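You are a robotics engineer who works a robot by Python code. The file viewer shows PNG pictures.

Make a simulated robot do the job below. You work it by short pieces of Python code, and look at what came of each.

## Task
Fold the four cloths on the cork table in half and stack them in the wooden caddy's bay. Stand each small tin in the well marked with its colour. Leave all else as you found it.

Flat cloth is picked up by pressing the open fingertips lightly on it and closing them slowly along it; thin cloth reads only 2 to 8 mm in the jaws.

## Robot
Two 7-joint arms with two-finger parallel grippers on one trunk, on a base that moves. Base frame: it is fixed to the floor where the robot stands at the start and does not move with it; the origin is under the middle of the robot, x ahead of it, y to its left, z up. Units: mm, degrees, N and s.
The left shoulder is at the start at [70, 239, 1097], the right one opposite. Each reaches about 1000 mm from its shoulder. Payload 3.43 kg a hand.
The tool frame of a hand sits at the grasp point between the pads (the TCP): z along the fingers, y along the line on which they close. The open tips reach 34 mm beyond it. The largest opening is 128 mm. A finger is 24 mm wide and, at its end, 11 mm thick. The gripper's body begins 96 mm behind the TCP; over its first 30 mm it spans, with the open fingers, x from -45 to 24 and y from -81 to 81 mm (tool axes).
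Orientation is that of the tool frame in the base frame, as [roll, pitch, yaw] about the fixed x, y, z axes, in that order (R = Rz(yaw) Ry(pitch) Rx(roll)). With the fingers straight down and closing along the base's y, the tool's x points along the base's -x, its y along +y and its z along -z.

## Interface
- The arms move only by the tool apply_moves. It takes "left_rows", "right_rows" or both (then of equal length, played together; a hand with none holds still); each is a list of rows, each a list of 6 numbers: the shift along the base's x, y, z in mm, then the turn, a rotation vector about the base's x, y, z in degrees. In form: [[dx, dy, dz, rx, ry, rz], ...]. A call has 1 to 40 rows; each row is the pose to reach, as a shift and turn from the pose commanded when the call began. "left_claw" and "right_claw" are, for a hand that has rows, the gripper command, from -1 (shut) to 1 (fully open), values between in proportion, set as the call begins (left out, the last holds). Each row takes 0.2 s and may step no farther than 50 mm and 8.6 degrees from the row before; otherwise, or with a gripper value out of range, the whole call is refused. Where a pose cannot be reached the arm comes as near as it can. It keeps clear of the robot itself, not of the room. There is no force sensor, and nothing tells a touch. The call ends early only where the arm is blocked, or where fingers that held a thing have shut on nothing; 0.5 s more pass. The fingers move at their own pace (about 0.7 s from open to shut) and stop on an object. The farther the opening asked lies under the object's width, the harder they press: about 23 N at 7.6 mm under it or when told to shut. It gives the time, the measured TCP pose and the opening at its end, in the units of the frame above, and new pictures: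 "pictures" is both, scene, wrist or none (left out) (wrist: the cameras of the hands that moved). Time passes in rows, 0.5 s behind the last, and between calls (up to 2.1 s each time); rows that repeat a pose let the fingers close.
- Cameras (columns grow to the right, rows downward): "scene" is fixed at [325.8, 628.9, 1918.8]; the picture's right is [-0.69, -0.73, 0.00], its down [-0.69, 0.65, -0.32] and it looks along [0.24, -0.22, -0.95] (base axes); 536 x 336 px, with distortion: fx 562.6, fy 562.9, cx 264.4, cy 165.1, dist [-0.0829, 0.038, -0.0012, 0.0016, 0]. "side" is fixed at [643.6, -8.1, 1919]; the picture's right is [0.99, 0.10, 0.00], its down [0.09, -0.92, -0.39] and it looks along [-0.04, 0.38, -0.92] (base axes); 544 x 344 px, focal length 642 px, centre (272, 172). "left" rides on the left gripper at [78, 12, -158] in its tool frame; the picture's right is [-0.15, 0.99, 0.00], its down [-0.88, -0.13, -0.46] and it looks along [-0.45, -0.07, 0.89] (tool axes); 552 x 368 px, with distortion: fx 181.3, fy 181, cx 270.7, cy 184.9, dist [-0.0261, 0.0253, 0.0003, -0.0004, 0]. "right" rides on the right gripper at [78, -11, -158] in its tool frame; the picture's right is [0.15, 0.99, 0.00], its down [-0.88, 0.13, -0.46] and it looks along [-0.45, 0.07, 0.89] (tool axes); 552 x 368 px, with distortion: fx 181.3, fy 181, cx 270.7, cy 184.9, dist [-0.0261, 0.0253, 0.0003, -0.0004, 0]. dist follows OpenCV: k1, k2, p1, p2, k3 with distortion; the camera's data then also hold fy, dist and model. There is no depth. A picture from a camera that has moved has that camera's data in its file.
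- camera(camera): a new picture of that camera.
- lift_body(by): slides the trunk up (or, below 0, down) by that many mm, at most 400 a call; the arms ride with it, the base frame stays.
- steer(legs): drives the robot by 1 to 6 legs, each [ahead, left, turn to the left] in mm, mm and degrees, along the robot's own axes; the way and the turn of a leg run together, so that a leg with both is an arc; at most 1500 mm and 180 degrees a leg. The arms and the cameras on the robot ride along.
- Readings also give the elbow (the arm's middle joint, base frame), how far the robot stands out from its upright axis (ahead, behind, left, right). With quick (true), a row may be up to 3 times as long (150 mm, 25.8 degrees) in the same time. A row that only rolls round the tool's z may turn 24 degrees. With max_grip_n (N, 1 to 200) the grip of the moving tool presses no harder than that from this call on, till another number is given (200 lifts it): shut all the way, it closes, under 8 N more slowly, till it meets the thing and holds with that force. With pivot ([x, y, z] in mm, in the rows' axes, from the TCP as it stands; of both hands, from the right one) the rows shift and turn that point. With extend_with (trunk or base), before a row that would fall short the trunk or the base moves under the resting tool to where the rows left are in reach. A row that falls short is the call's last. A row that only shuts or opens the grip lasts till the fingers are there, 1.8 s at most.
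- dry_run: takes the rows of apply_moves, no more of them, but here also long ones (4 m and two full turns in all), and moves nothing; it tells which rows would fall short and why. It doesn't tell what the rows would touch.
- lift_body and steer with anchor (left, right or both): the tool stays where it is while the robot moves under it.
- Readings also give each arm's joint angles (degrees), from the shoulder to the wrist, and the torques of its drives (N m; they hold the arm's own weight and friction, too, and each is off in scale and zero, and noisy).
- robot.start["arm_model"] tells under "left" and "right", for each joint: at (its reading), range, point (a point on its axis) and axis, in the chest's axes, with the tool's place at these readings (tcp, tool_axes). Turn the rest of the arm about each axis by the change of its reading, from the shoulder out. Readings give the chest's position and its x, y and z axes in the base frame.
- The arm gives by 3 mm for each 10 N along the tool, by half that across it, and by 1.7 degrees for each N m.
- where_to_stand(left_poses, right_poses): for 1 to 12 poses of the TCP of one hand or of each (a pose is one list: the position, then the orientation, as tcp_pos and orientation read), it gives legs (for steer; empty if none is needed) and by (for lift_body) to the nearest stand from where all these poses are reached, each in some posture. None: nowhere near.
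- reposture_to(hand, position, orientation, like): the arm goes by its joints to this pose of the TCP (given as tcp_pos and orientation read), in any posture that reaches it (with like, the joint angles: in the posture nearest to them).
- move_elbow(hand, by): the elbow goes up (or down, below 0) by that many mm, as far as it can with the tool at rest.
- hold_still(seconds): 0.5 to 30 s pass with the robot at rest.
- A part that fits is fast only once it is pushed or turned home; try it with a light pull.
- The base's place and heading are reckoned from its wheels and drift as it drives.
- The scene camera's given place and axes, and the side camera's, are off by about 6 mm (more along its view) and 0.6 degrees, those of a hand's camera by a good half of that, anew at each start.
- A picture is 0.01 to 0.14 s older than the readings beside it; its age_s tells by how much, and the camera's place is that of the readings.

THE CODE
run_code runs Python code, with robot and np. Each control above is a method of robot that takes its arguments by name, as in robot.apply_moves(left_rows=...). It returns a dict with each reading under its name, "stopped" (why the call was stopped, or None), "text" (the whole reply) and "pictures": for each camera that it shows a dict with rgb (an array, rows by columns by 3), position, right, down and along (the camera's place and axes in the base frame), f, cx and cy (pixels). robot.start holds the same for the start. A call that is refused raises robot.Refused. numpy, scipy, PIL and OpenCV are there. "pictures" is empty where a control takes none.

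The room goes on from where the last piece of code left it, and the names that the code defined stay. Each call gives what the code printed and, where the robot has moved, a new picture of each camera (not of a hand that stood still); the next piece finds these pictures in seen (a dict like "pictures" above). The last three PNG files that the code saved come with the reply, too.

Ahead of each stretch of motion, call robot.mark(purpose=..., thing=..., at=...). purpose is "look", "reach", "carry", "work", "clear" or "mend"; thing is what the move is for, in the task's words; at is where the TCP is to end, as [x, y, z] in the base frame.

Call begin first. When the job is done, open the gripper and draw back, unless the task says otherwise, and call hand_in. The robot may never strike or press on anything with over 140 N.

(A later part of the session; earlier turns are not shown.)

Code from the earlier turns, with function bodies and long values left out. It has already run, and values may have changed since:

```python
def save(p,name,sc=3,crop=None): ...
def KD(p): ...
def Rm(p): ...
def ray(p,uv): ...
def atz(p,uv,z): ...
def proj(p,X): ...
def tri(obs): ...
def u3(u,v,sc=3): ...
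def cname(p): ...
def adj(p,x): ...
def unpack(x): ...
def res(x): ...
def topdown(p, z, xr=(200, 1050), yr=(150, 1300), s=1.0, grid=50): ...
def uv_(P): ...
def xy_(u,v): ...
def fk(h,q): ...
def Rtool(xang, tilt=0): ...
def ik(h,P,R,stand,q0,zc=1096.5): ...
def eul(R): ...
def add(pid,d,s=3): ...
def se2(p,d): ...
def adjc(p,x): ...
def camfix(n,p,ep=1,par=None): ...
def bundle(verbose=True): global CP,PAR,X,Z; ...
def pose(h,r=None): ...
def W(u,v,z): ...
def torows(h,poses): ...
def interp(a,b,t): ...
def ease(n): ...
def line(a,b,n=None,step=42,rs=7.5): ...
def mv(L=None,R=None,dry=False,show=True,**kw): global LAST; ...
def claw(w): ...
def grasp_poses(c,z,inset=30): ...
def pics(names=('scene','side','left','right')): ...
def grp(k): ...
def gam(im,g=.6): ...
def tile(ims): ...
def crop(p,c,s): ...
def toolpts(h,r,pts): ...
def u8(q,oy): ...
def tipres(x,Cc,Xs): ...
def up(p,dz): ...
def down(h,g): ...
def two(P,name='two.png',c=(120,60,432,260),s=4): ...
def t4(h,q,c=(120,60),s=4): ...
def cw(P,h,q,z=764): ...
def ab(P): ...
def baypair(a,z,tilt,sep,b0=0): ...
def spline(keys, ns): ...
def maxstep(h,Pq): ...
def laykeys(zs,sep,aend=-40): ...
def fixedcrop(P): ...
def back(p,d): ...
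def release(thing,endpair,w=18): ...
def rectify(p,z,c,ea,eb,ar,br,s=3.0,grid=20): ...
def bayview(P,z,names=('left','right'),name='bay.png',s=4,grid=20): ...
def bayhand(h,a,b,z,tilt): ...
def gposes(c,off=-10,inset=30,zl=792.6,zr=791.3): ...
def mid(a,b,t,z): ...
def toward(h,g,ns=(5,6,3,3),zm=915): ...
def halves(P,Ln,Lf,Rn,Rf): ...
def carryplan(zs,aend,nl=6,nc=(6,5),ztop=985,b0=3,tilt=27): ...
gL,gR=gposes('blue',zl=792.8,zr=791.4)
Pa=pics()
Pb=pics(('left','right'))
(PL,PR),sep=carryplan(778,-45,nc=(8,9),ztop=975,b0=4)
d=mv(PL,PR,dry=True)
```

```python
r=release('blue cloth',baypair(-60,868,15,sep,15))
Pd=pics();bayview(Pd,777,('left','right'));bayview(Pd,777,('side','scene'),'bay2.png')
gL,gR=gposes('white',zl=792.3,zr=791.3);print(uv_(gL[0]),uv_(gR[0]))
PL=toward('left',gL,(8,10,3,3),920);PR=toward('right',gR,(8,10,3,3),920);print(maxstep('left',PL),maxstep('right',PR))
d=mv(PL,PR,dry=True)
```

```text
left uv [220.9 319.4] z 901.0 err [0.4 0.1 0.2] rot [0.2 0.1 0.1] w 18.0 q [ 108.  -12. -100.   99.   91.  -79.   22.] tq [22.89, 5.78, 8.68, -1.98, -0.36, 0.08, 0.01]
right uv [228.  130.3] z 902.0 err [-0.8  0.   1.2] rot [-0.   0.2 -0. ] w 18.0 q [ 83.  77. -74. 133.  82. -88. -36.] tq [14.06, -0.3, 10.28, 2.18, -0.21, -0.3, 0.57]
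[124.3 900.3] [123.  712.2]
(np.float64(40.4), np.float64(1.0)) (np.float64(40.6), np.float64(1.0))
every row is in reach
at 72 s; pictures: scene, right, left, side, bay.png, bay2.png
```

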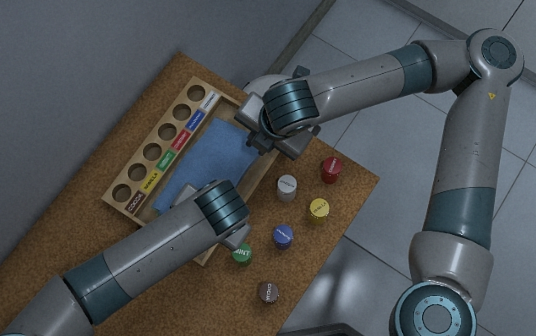

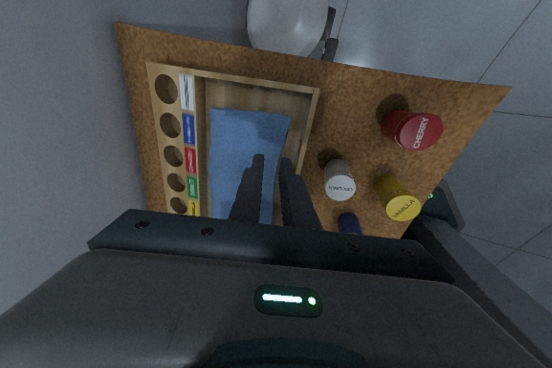

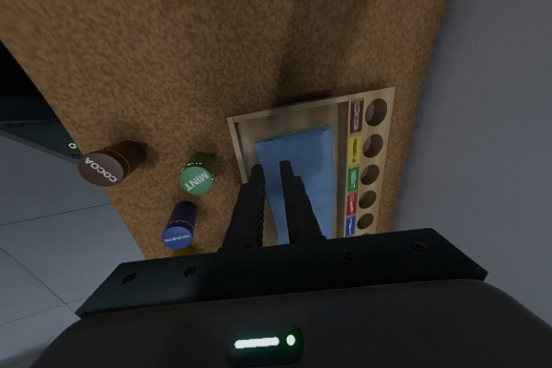

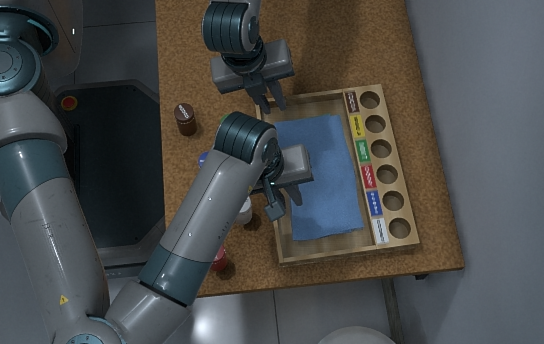

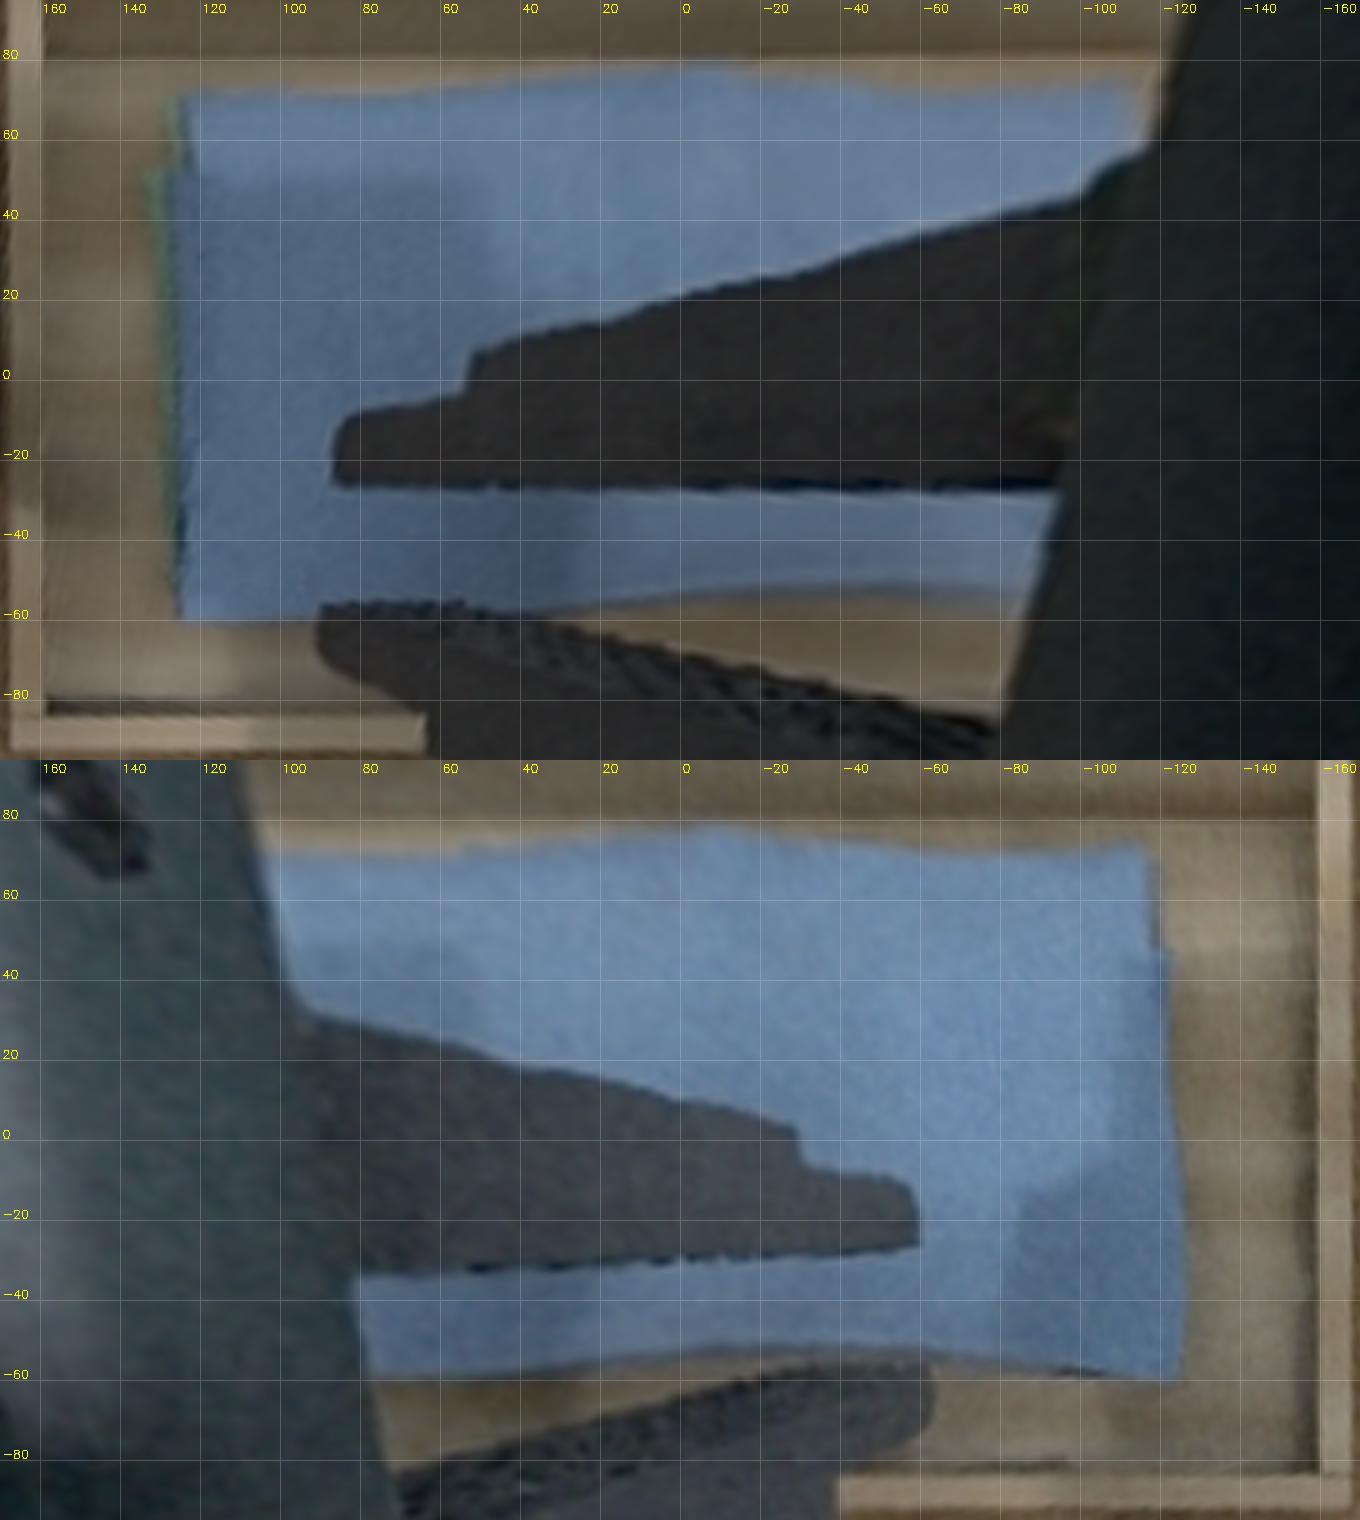

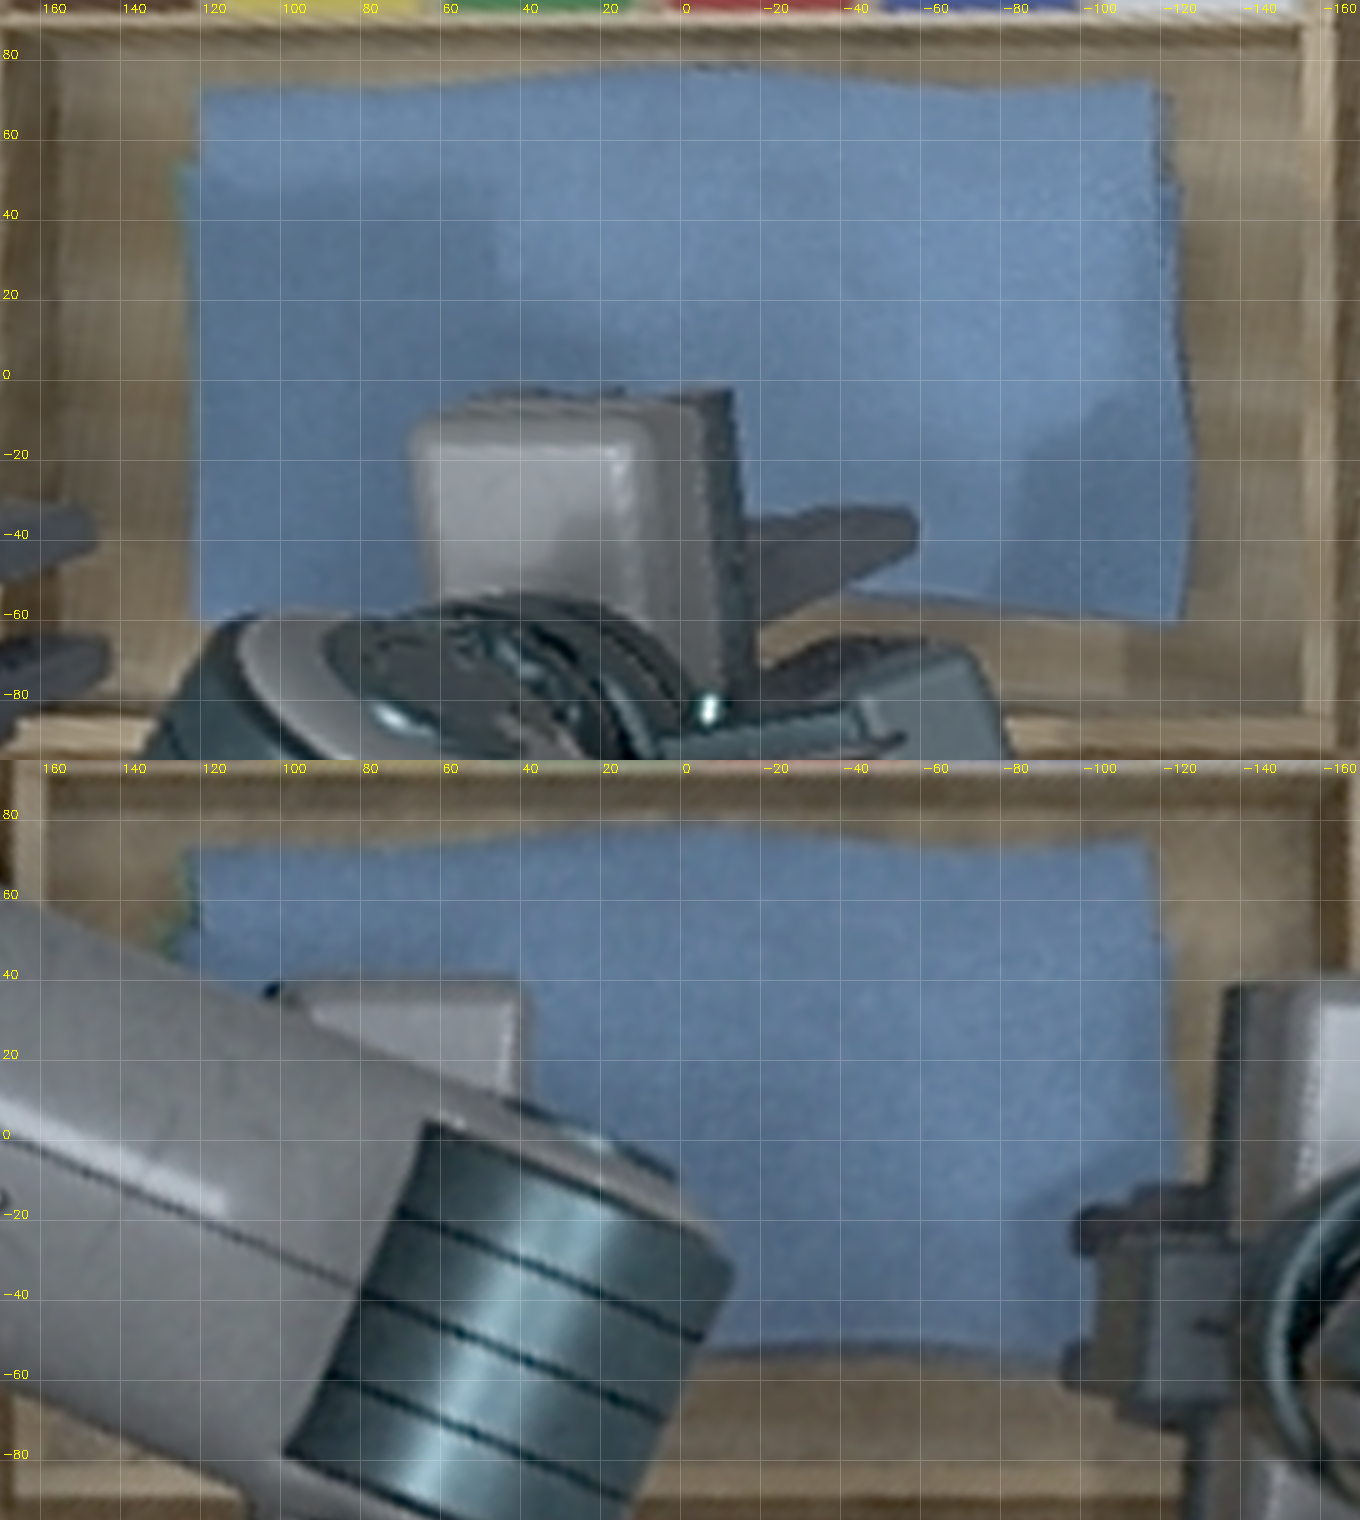

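```python
robot.mark(purpose='reach',thing='white cloth',at=[float(a) for a in gL[0]])
r=mv(PL,PR,left_claw=claw(45),right_claw=claw(45))
Pa=pics();two(Pa)
```

```text
left uv [124.9 902.3] z 796.1 err [0.2 2.1 3.8] rot [ 0.  -0.1 -0.1] w 44.6 q [  99.   79. -114.  139.   80.  -79.  -30.] tq [7.77, -4.83, 4.67, 1.81, 0.08, 0.45, 0.06]
right uv [122.1 714. ] z 795.3 err [-1.2  1.6  4. ] rot [-0.1 -0.1  0.1] w 45.0 q [ 82. -11. -94. 103.  82. -90.  25.] tq [18.76, -5.02, 8.44, 3.37, 0.2, -0.16, 0.62]
at 78 s; pictures: scene, right, left, side, two.png
```

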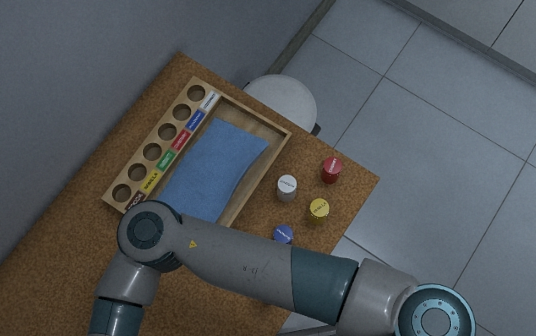

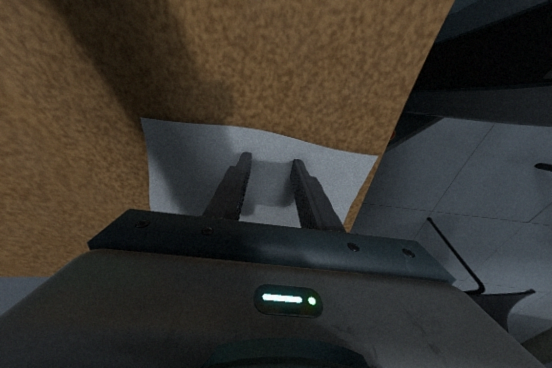

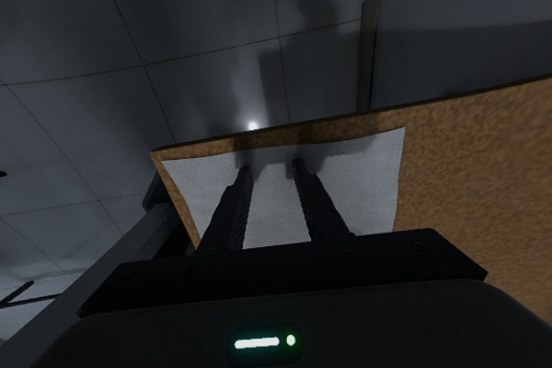

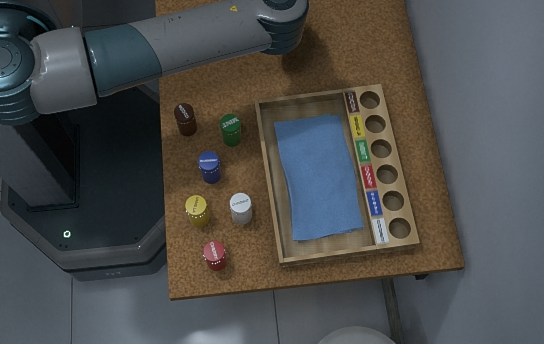

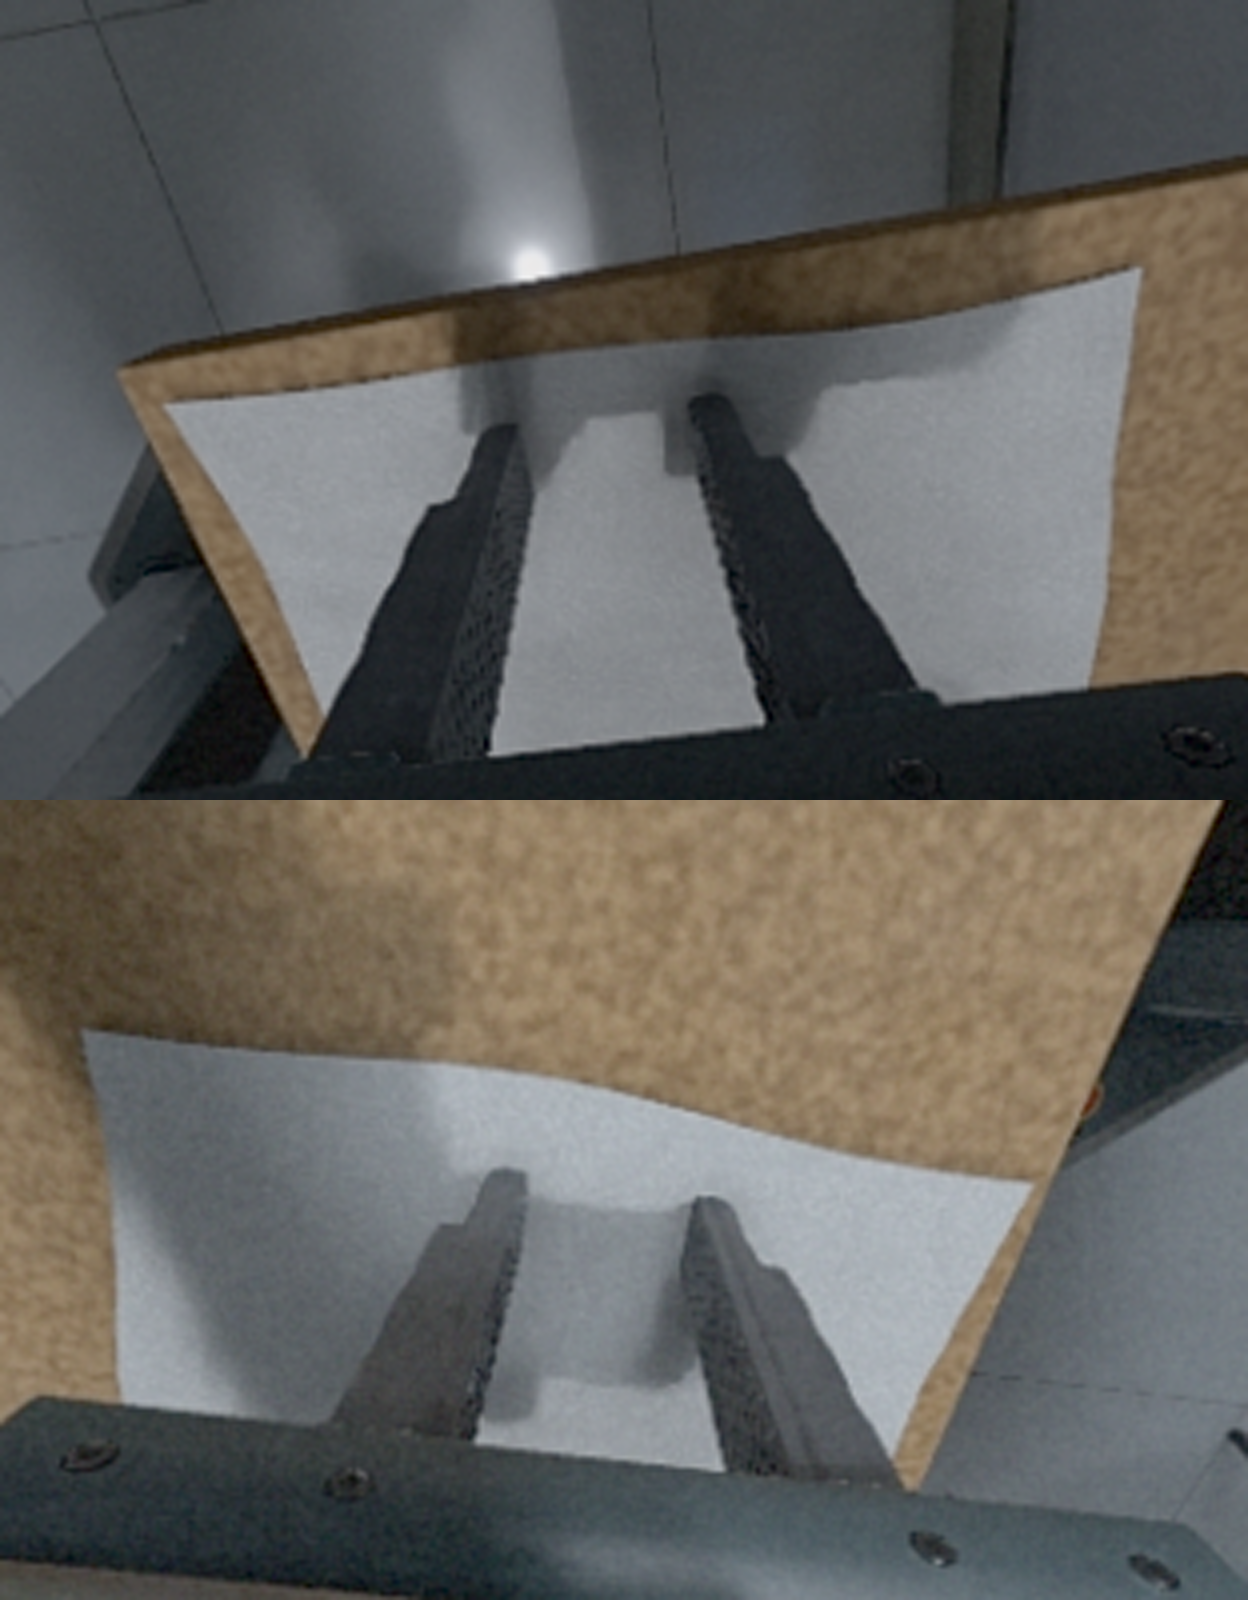

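```python
robot.mark(purpose='work',thing='fold the white cloth',at=[float(a) for a in gL[0]])
r=mv([gL]*4,[gR]*4,left_claw=-1,right_claw=-1,max_grip_n=13)
Pb=pics(('left','right'));two(Pb)
```

```text
left uv [125.8 902. ] z 796.1 err [1.1 1.9 3.8] rot [-0.1 -0.1 -0.1] w 2.2 q [  99.   79. -114.  139.   80.  -79.  -30.] tq [7.3, -3.07, 3.83, 1.89, 0.21, -0.12, 0.03]
right uv [122.  714.1] z 795.3 err [-1.3  1.7  4. ] rot [ 0.2  0.2 -0. ] w 2.2 q [ 82. -11. -94. 104.  82. -90.  25.] tq [19.62, -3.35, 8.15, 3.83, -0.06, -0.47, 0.53]
at 81 s; pictures: scene, right, left, side, two.png
```

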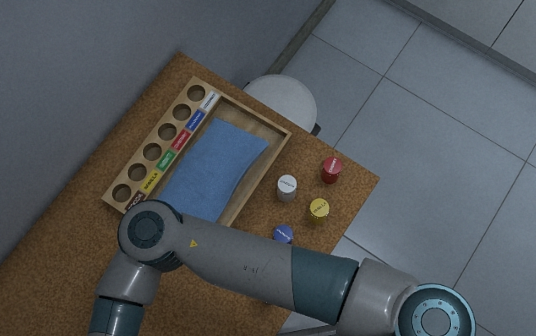

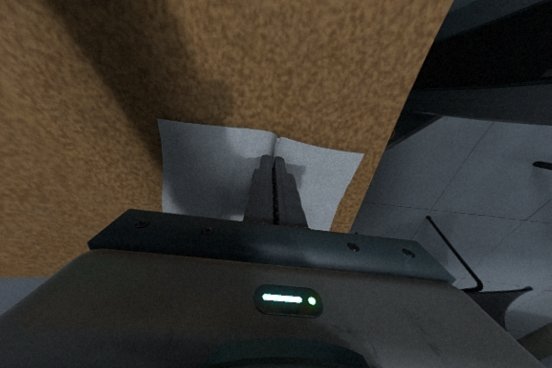

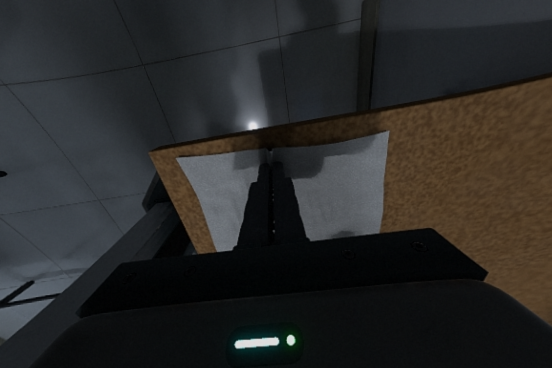

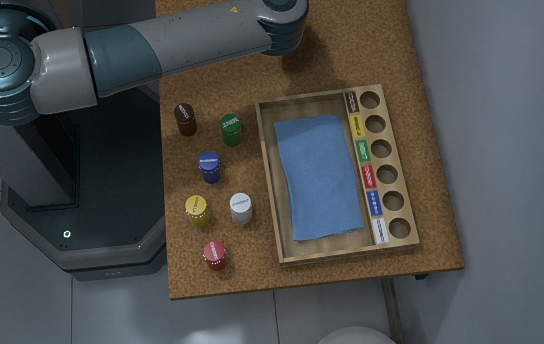

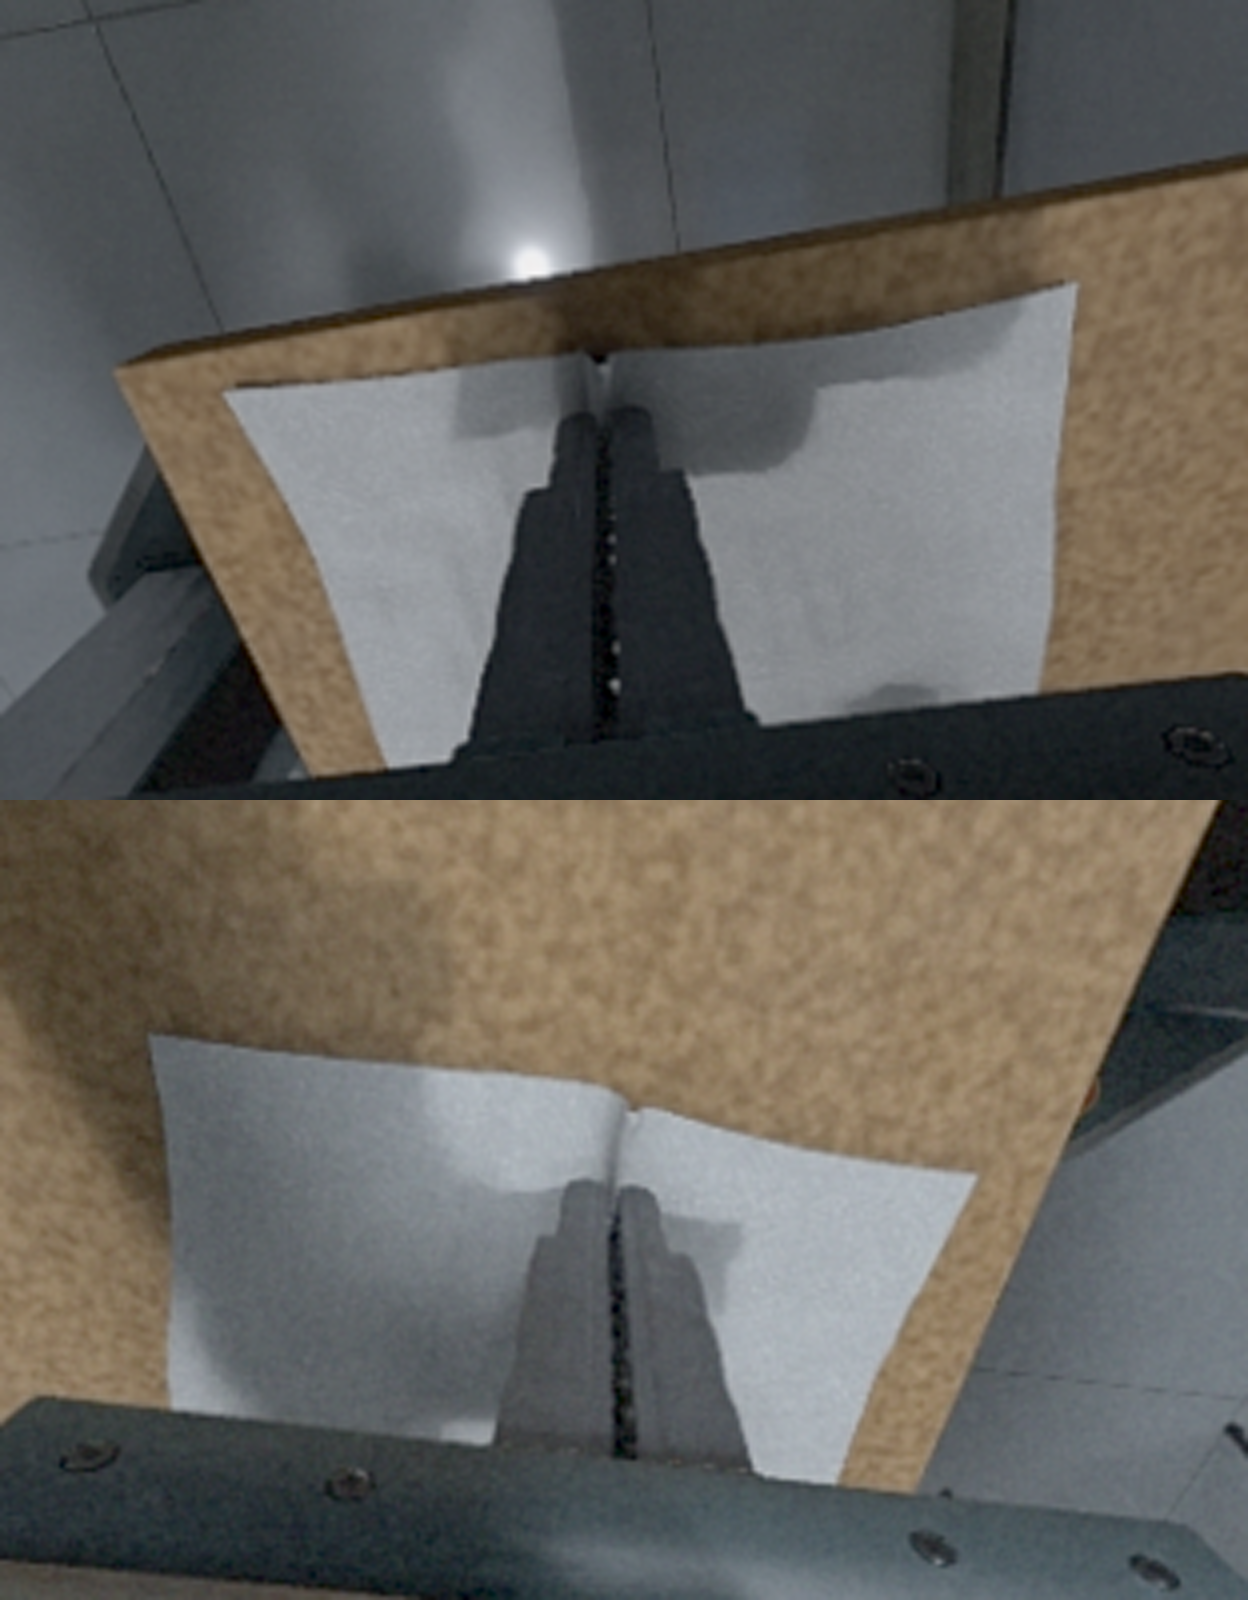

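```python
(PL,PR),sep=carryplan(781.5,-45,nc=(9,10),ztop=980,b0=4)
print(maxstep('left',PL),maxstep('right',PR),len(PL))
d=mv(PL,PR,dry=True)
if 'every row' in d['text']:
    robot.mark(purpose='carry',thing='white cloth into the bay',at=[float(a) for a in PL[-1][0]])
    r=mv(PL,PR,max_grip_n=200,left_claw=-1,right_claw=-1)
    Pc=pics();two(Pc,c=(90,40,462,260),s=3.4);bayview(Pc,780,('side','scene'))
```

```text
(np.float64(46.6), np.float64(1.9)) (np.float64(47.0), np.float64(1.9)) 38
every row is in reach
left uv [229.8 308.6] z 823.7 err [ 0.6 -0.2 -0.1] rot [ 0.2  0.1 -0.1] w 2.2 q [ 105.  -18. -111.  100.   75.  -76.   35.] tq [21.74, 4.61, 7.81, -1.3, -0.2, -0.25, -0.02]
right uv [236.4 119.9] z 823.9 err [-1.4  0.2  0.1] rot [ 0.  -0.2 -0.1] w 1.8 q [ 72.  82. -82. 138.  57. -70. -31.] tq [11.7, 3.49, 9.77, 3.49, -0.61, -0.26, 0.58]
at 89 s; pictures: scene, right, left, side, two.png, bay.png
```

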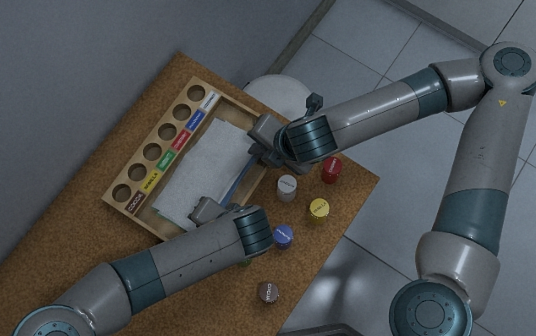

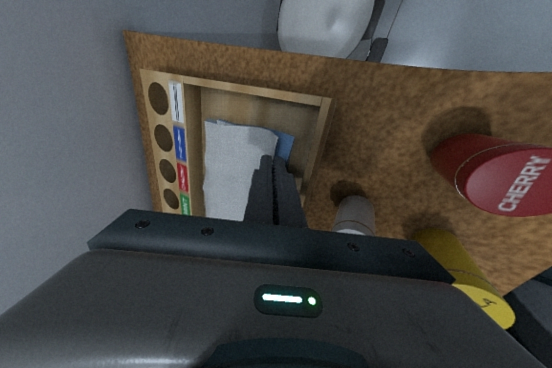

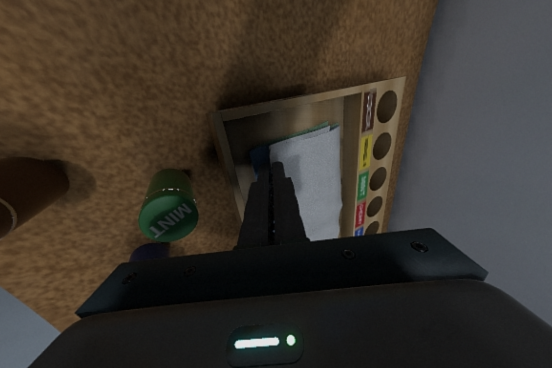

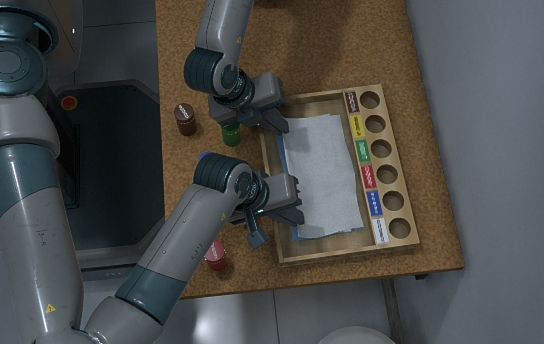

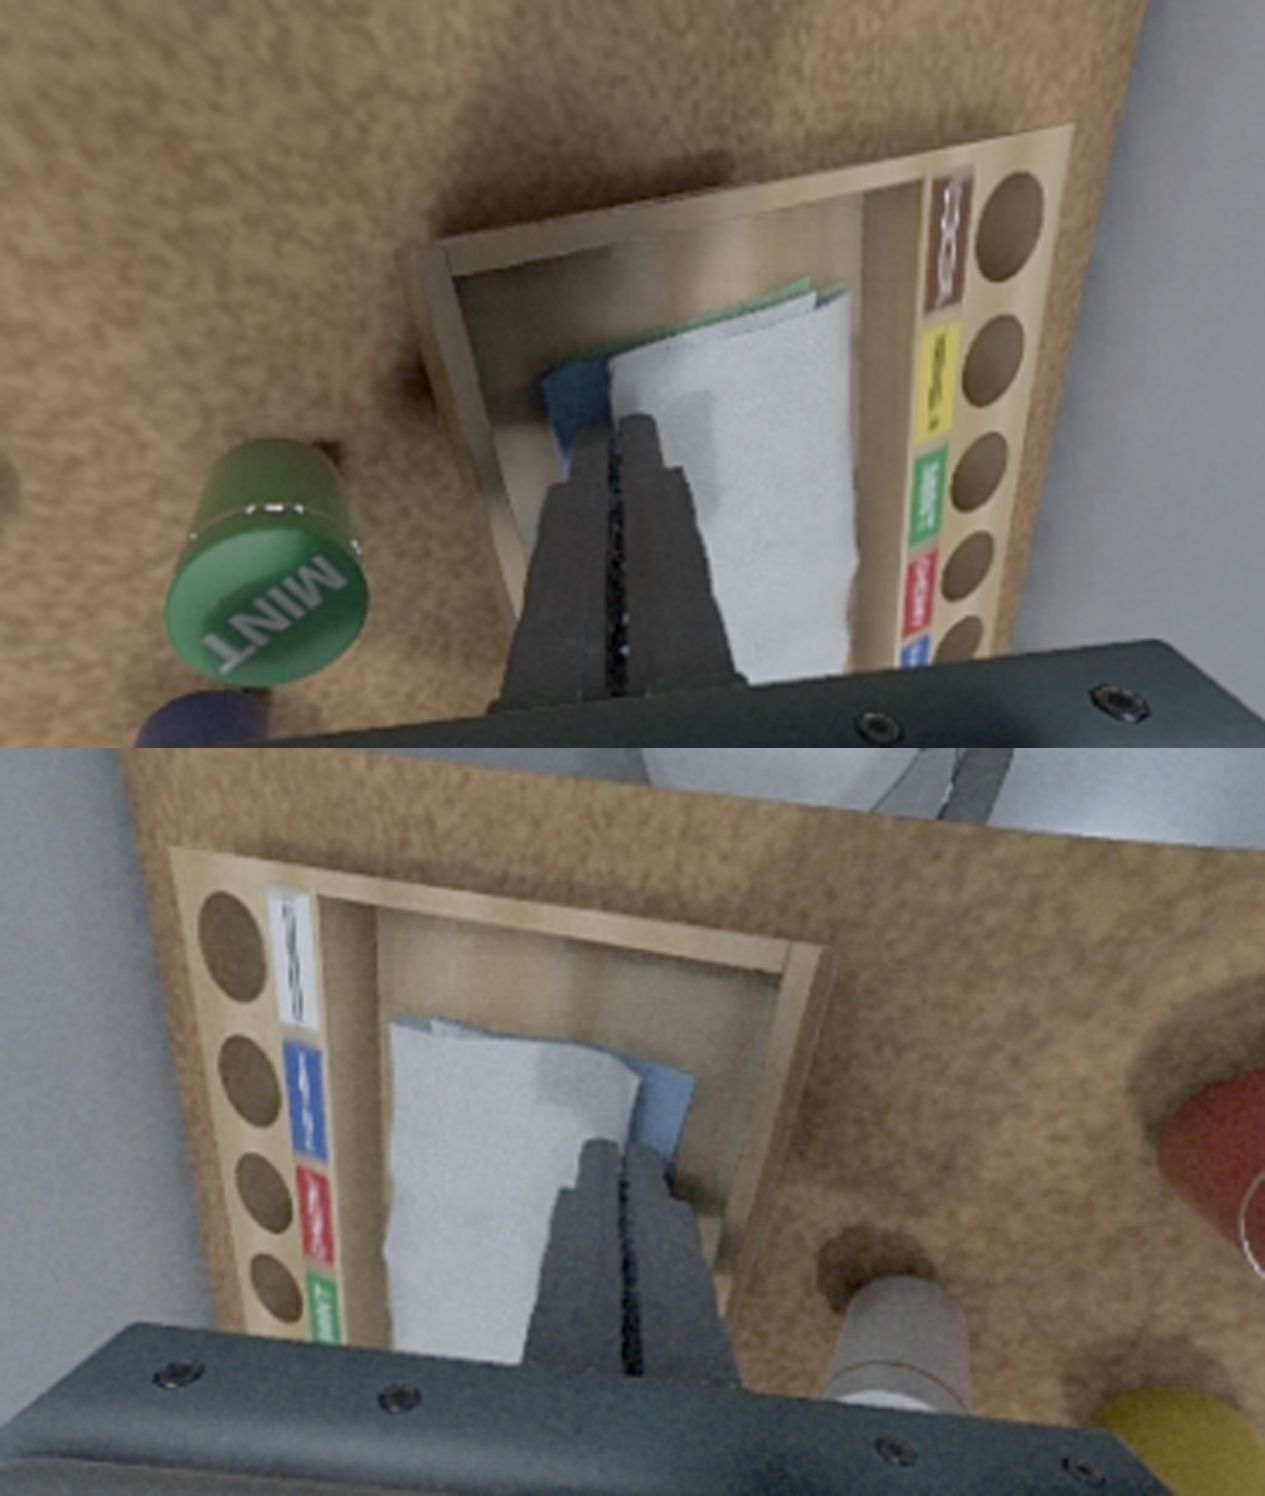

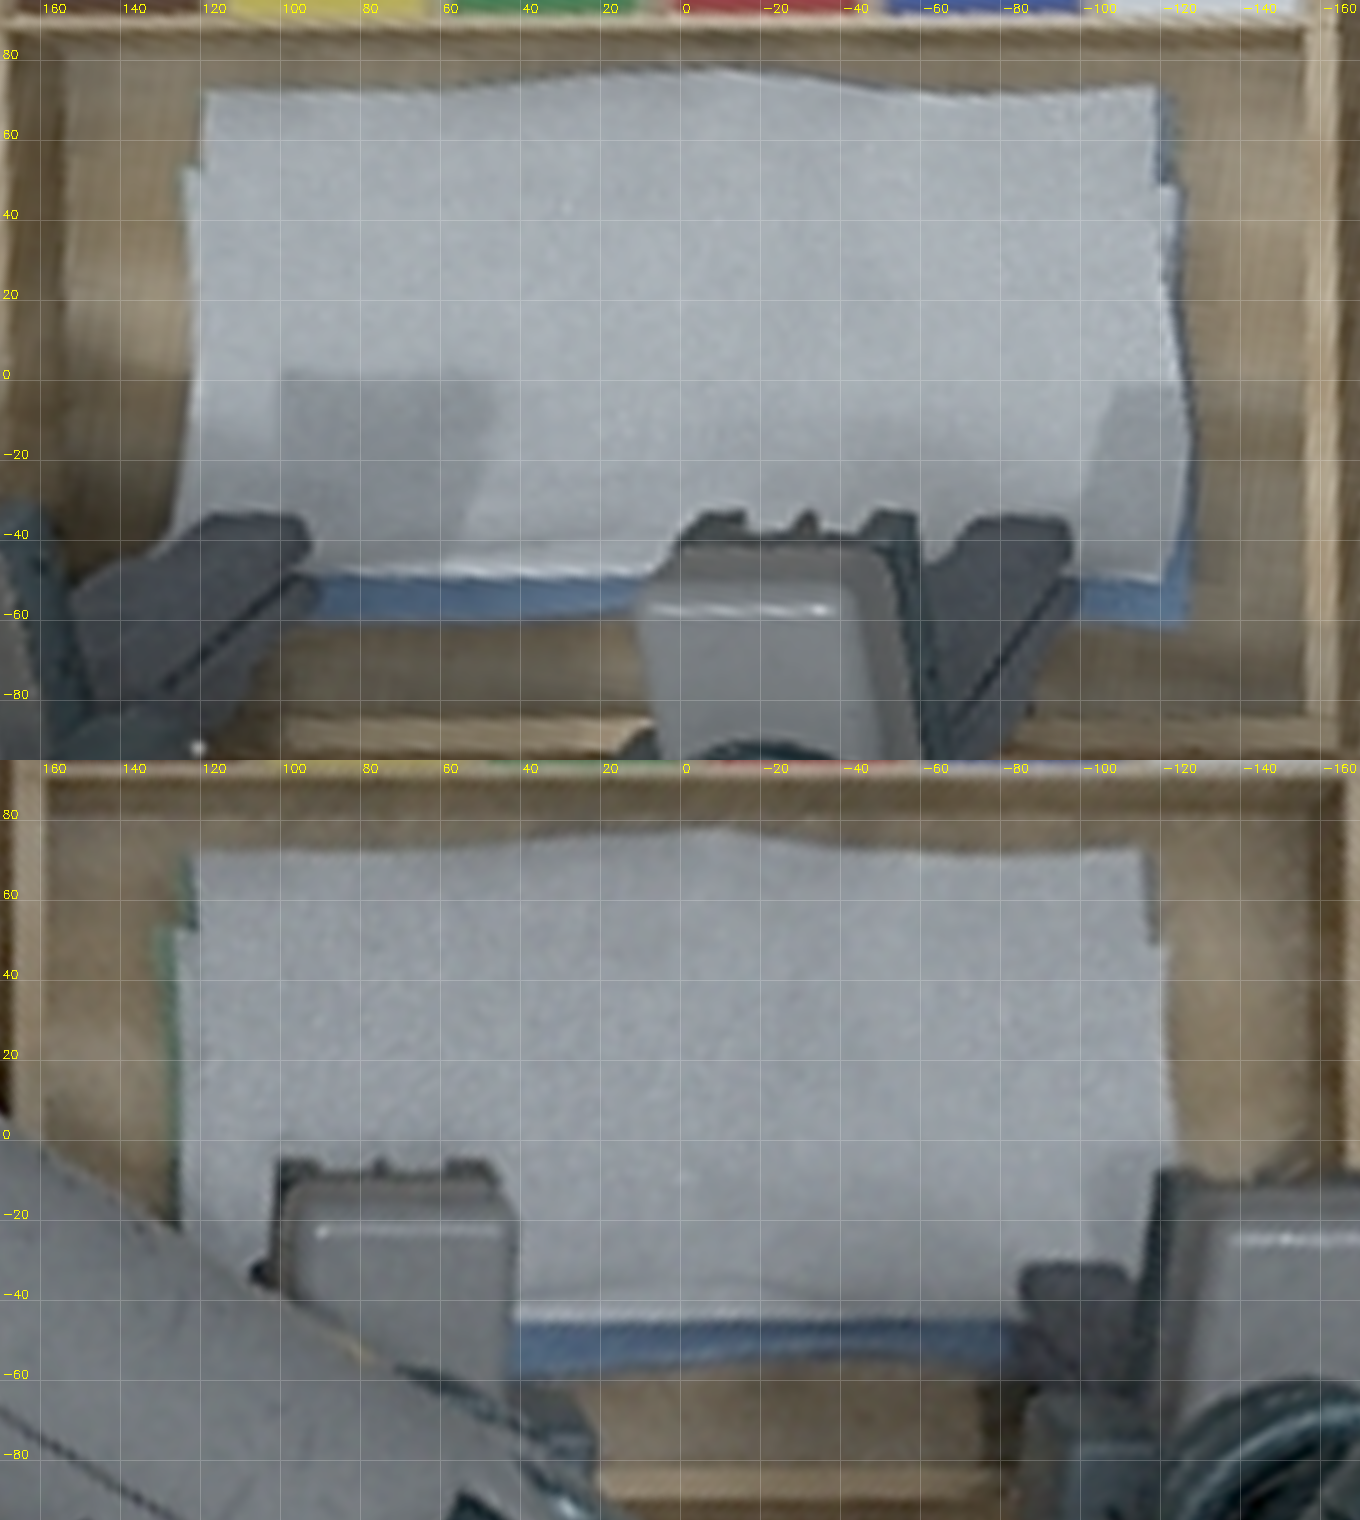

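```python
r=release('white cloth',baypair(-62,872,12,sep,6))
Pd=pics();bayview(Pd,780,('side','scene'),'bay2.png')
save(gam(Pd['left']['rgb'],.7),'left.png');save(gam(Pd['right']['rgb'],.7),'right.png')
```

```text
left uv [220.8 310.5] z 905.5 err [0.2 0.1 0.2] rot [-0.2 -0.  -0. ] w 18.0 q [106. -12. -99.  96.  93. -80.  19.] tq [22.89, 5.31, 8.96, -1.83, -0.21, 0.03, 0.03]
right uv [228. 121.] z 906.0 err [-0.9 -0.3  0.7] rot [0.2 0.1 0.3] w 18.0 q [ 83.  77. -73. 131.  85. -90. -39.] tq [13.9, -0.72, 9.96, 2.68, -0.28, -0.26, 0.62]
at 92 s; pictures: scene, right, left, side, bay2.png, left.png, right.png
```

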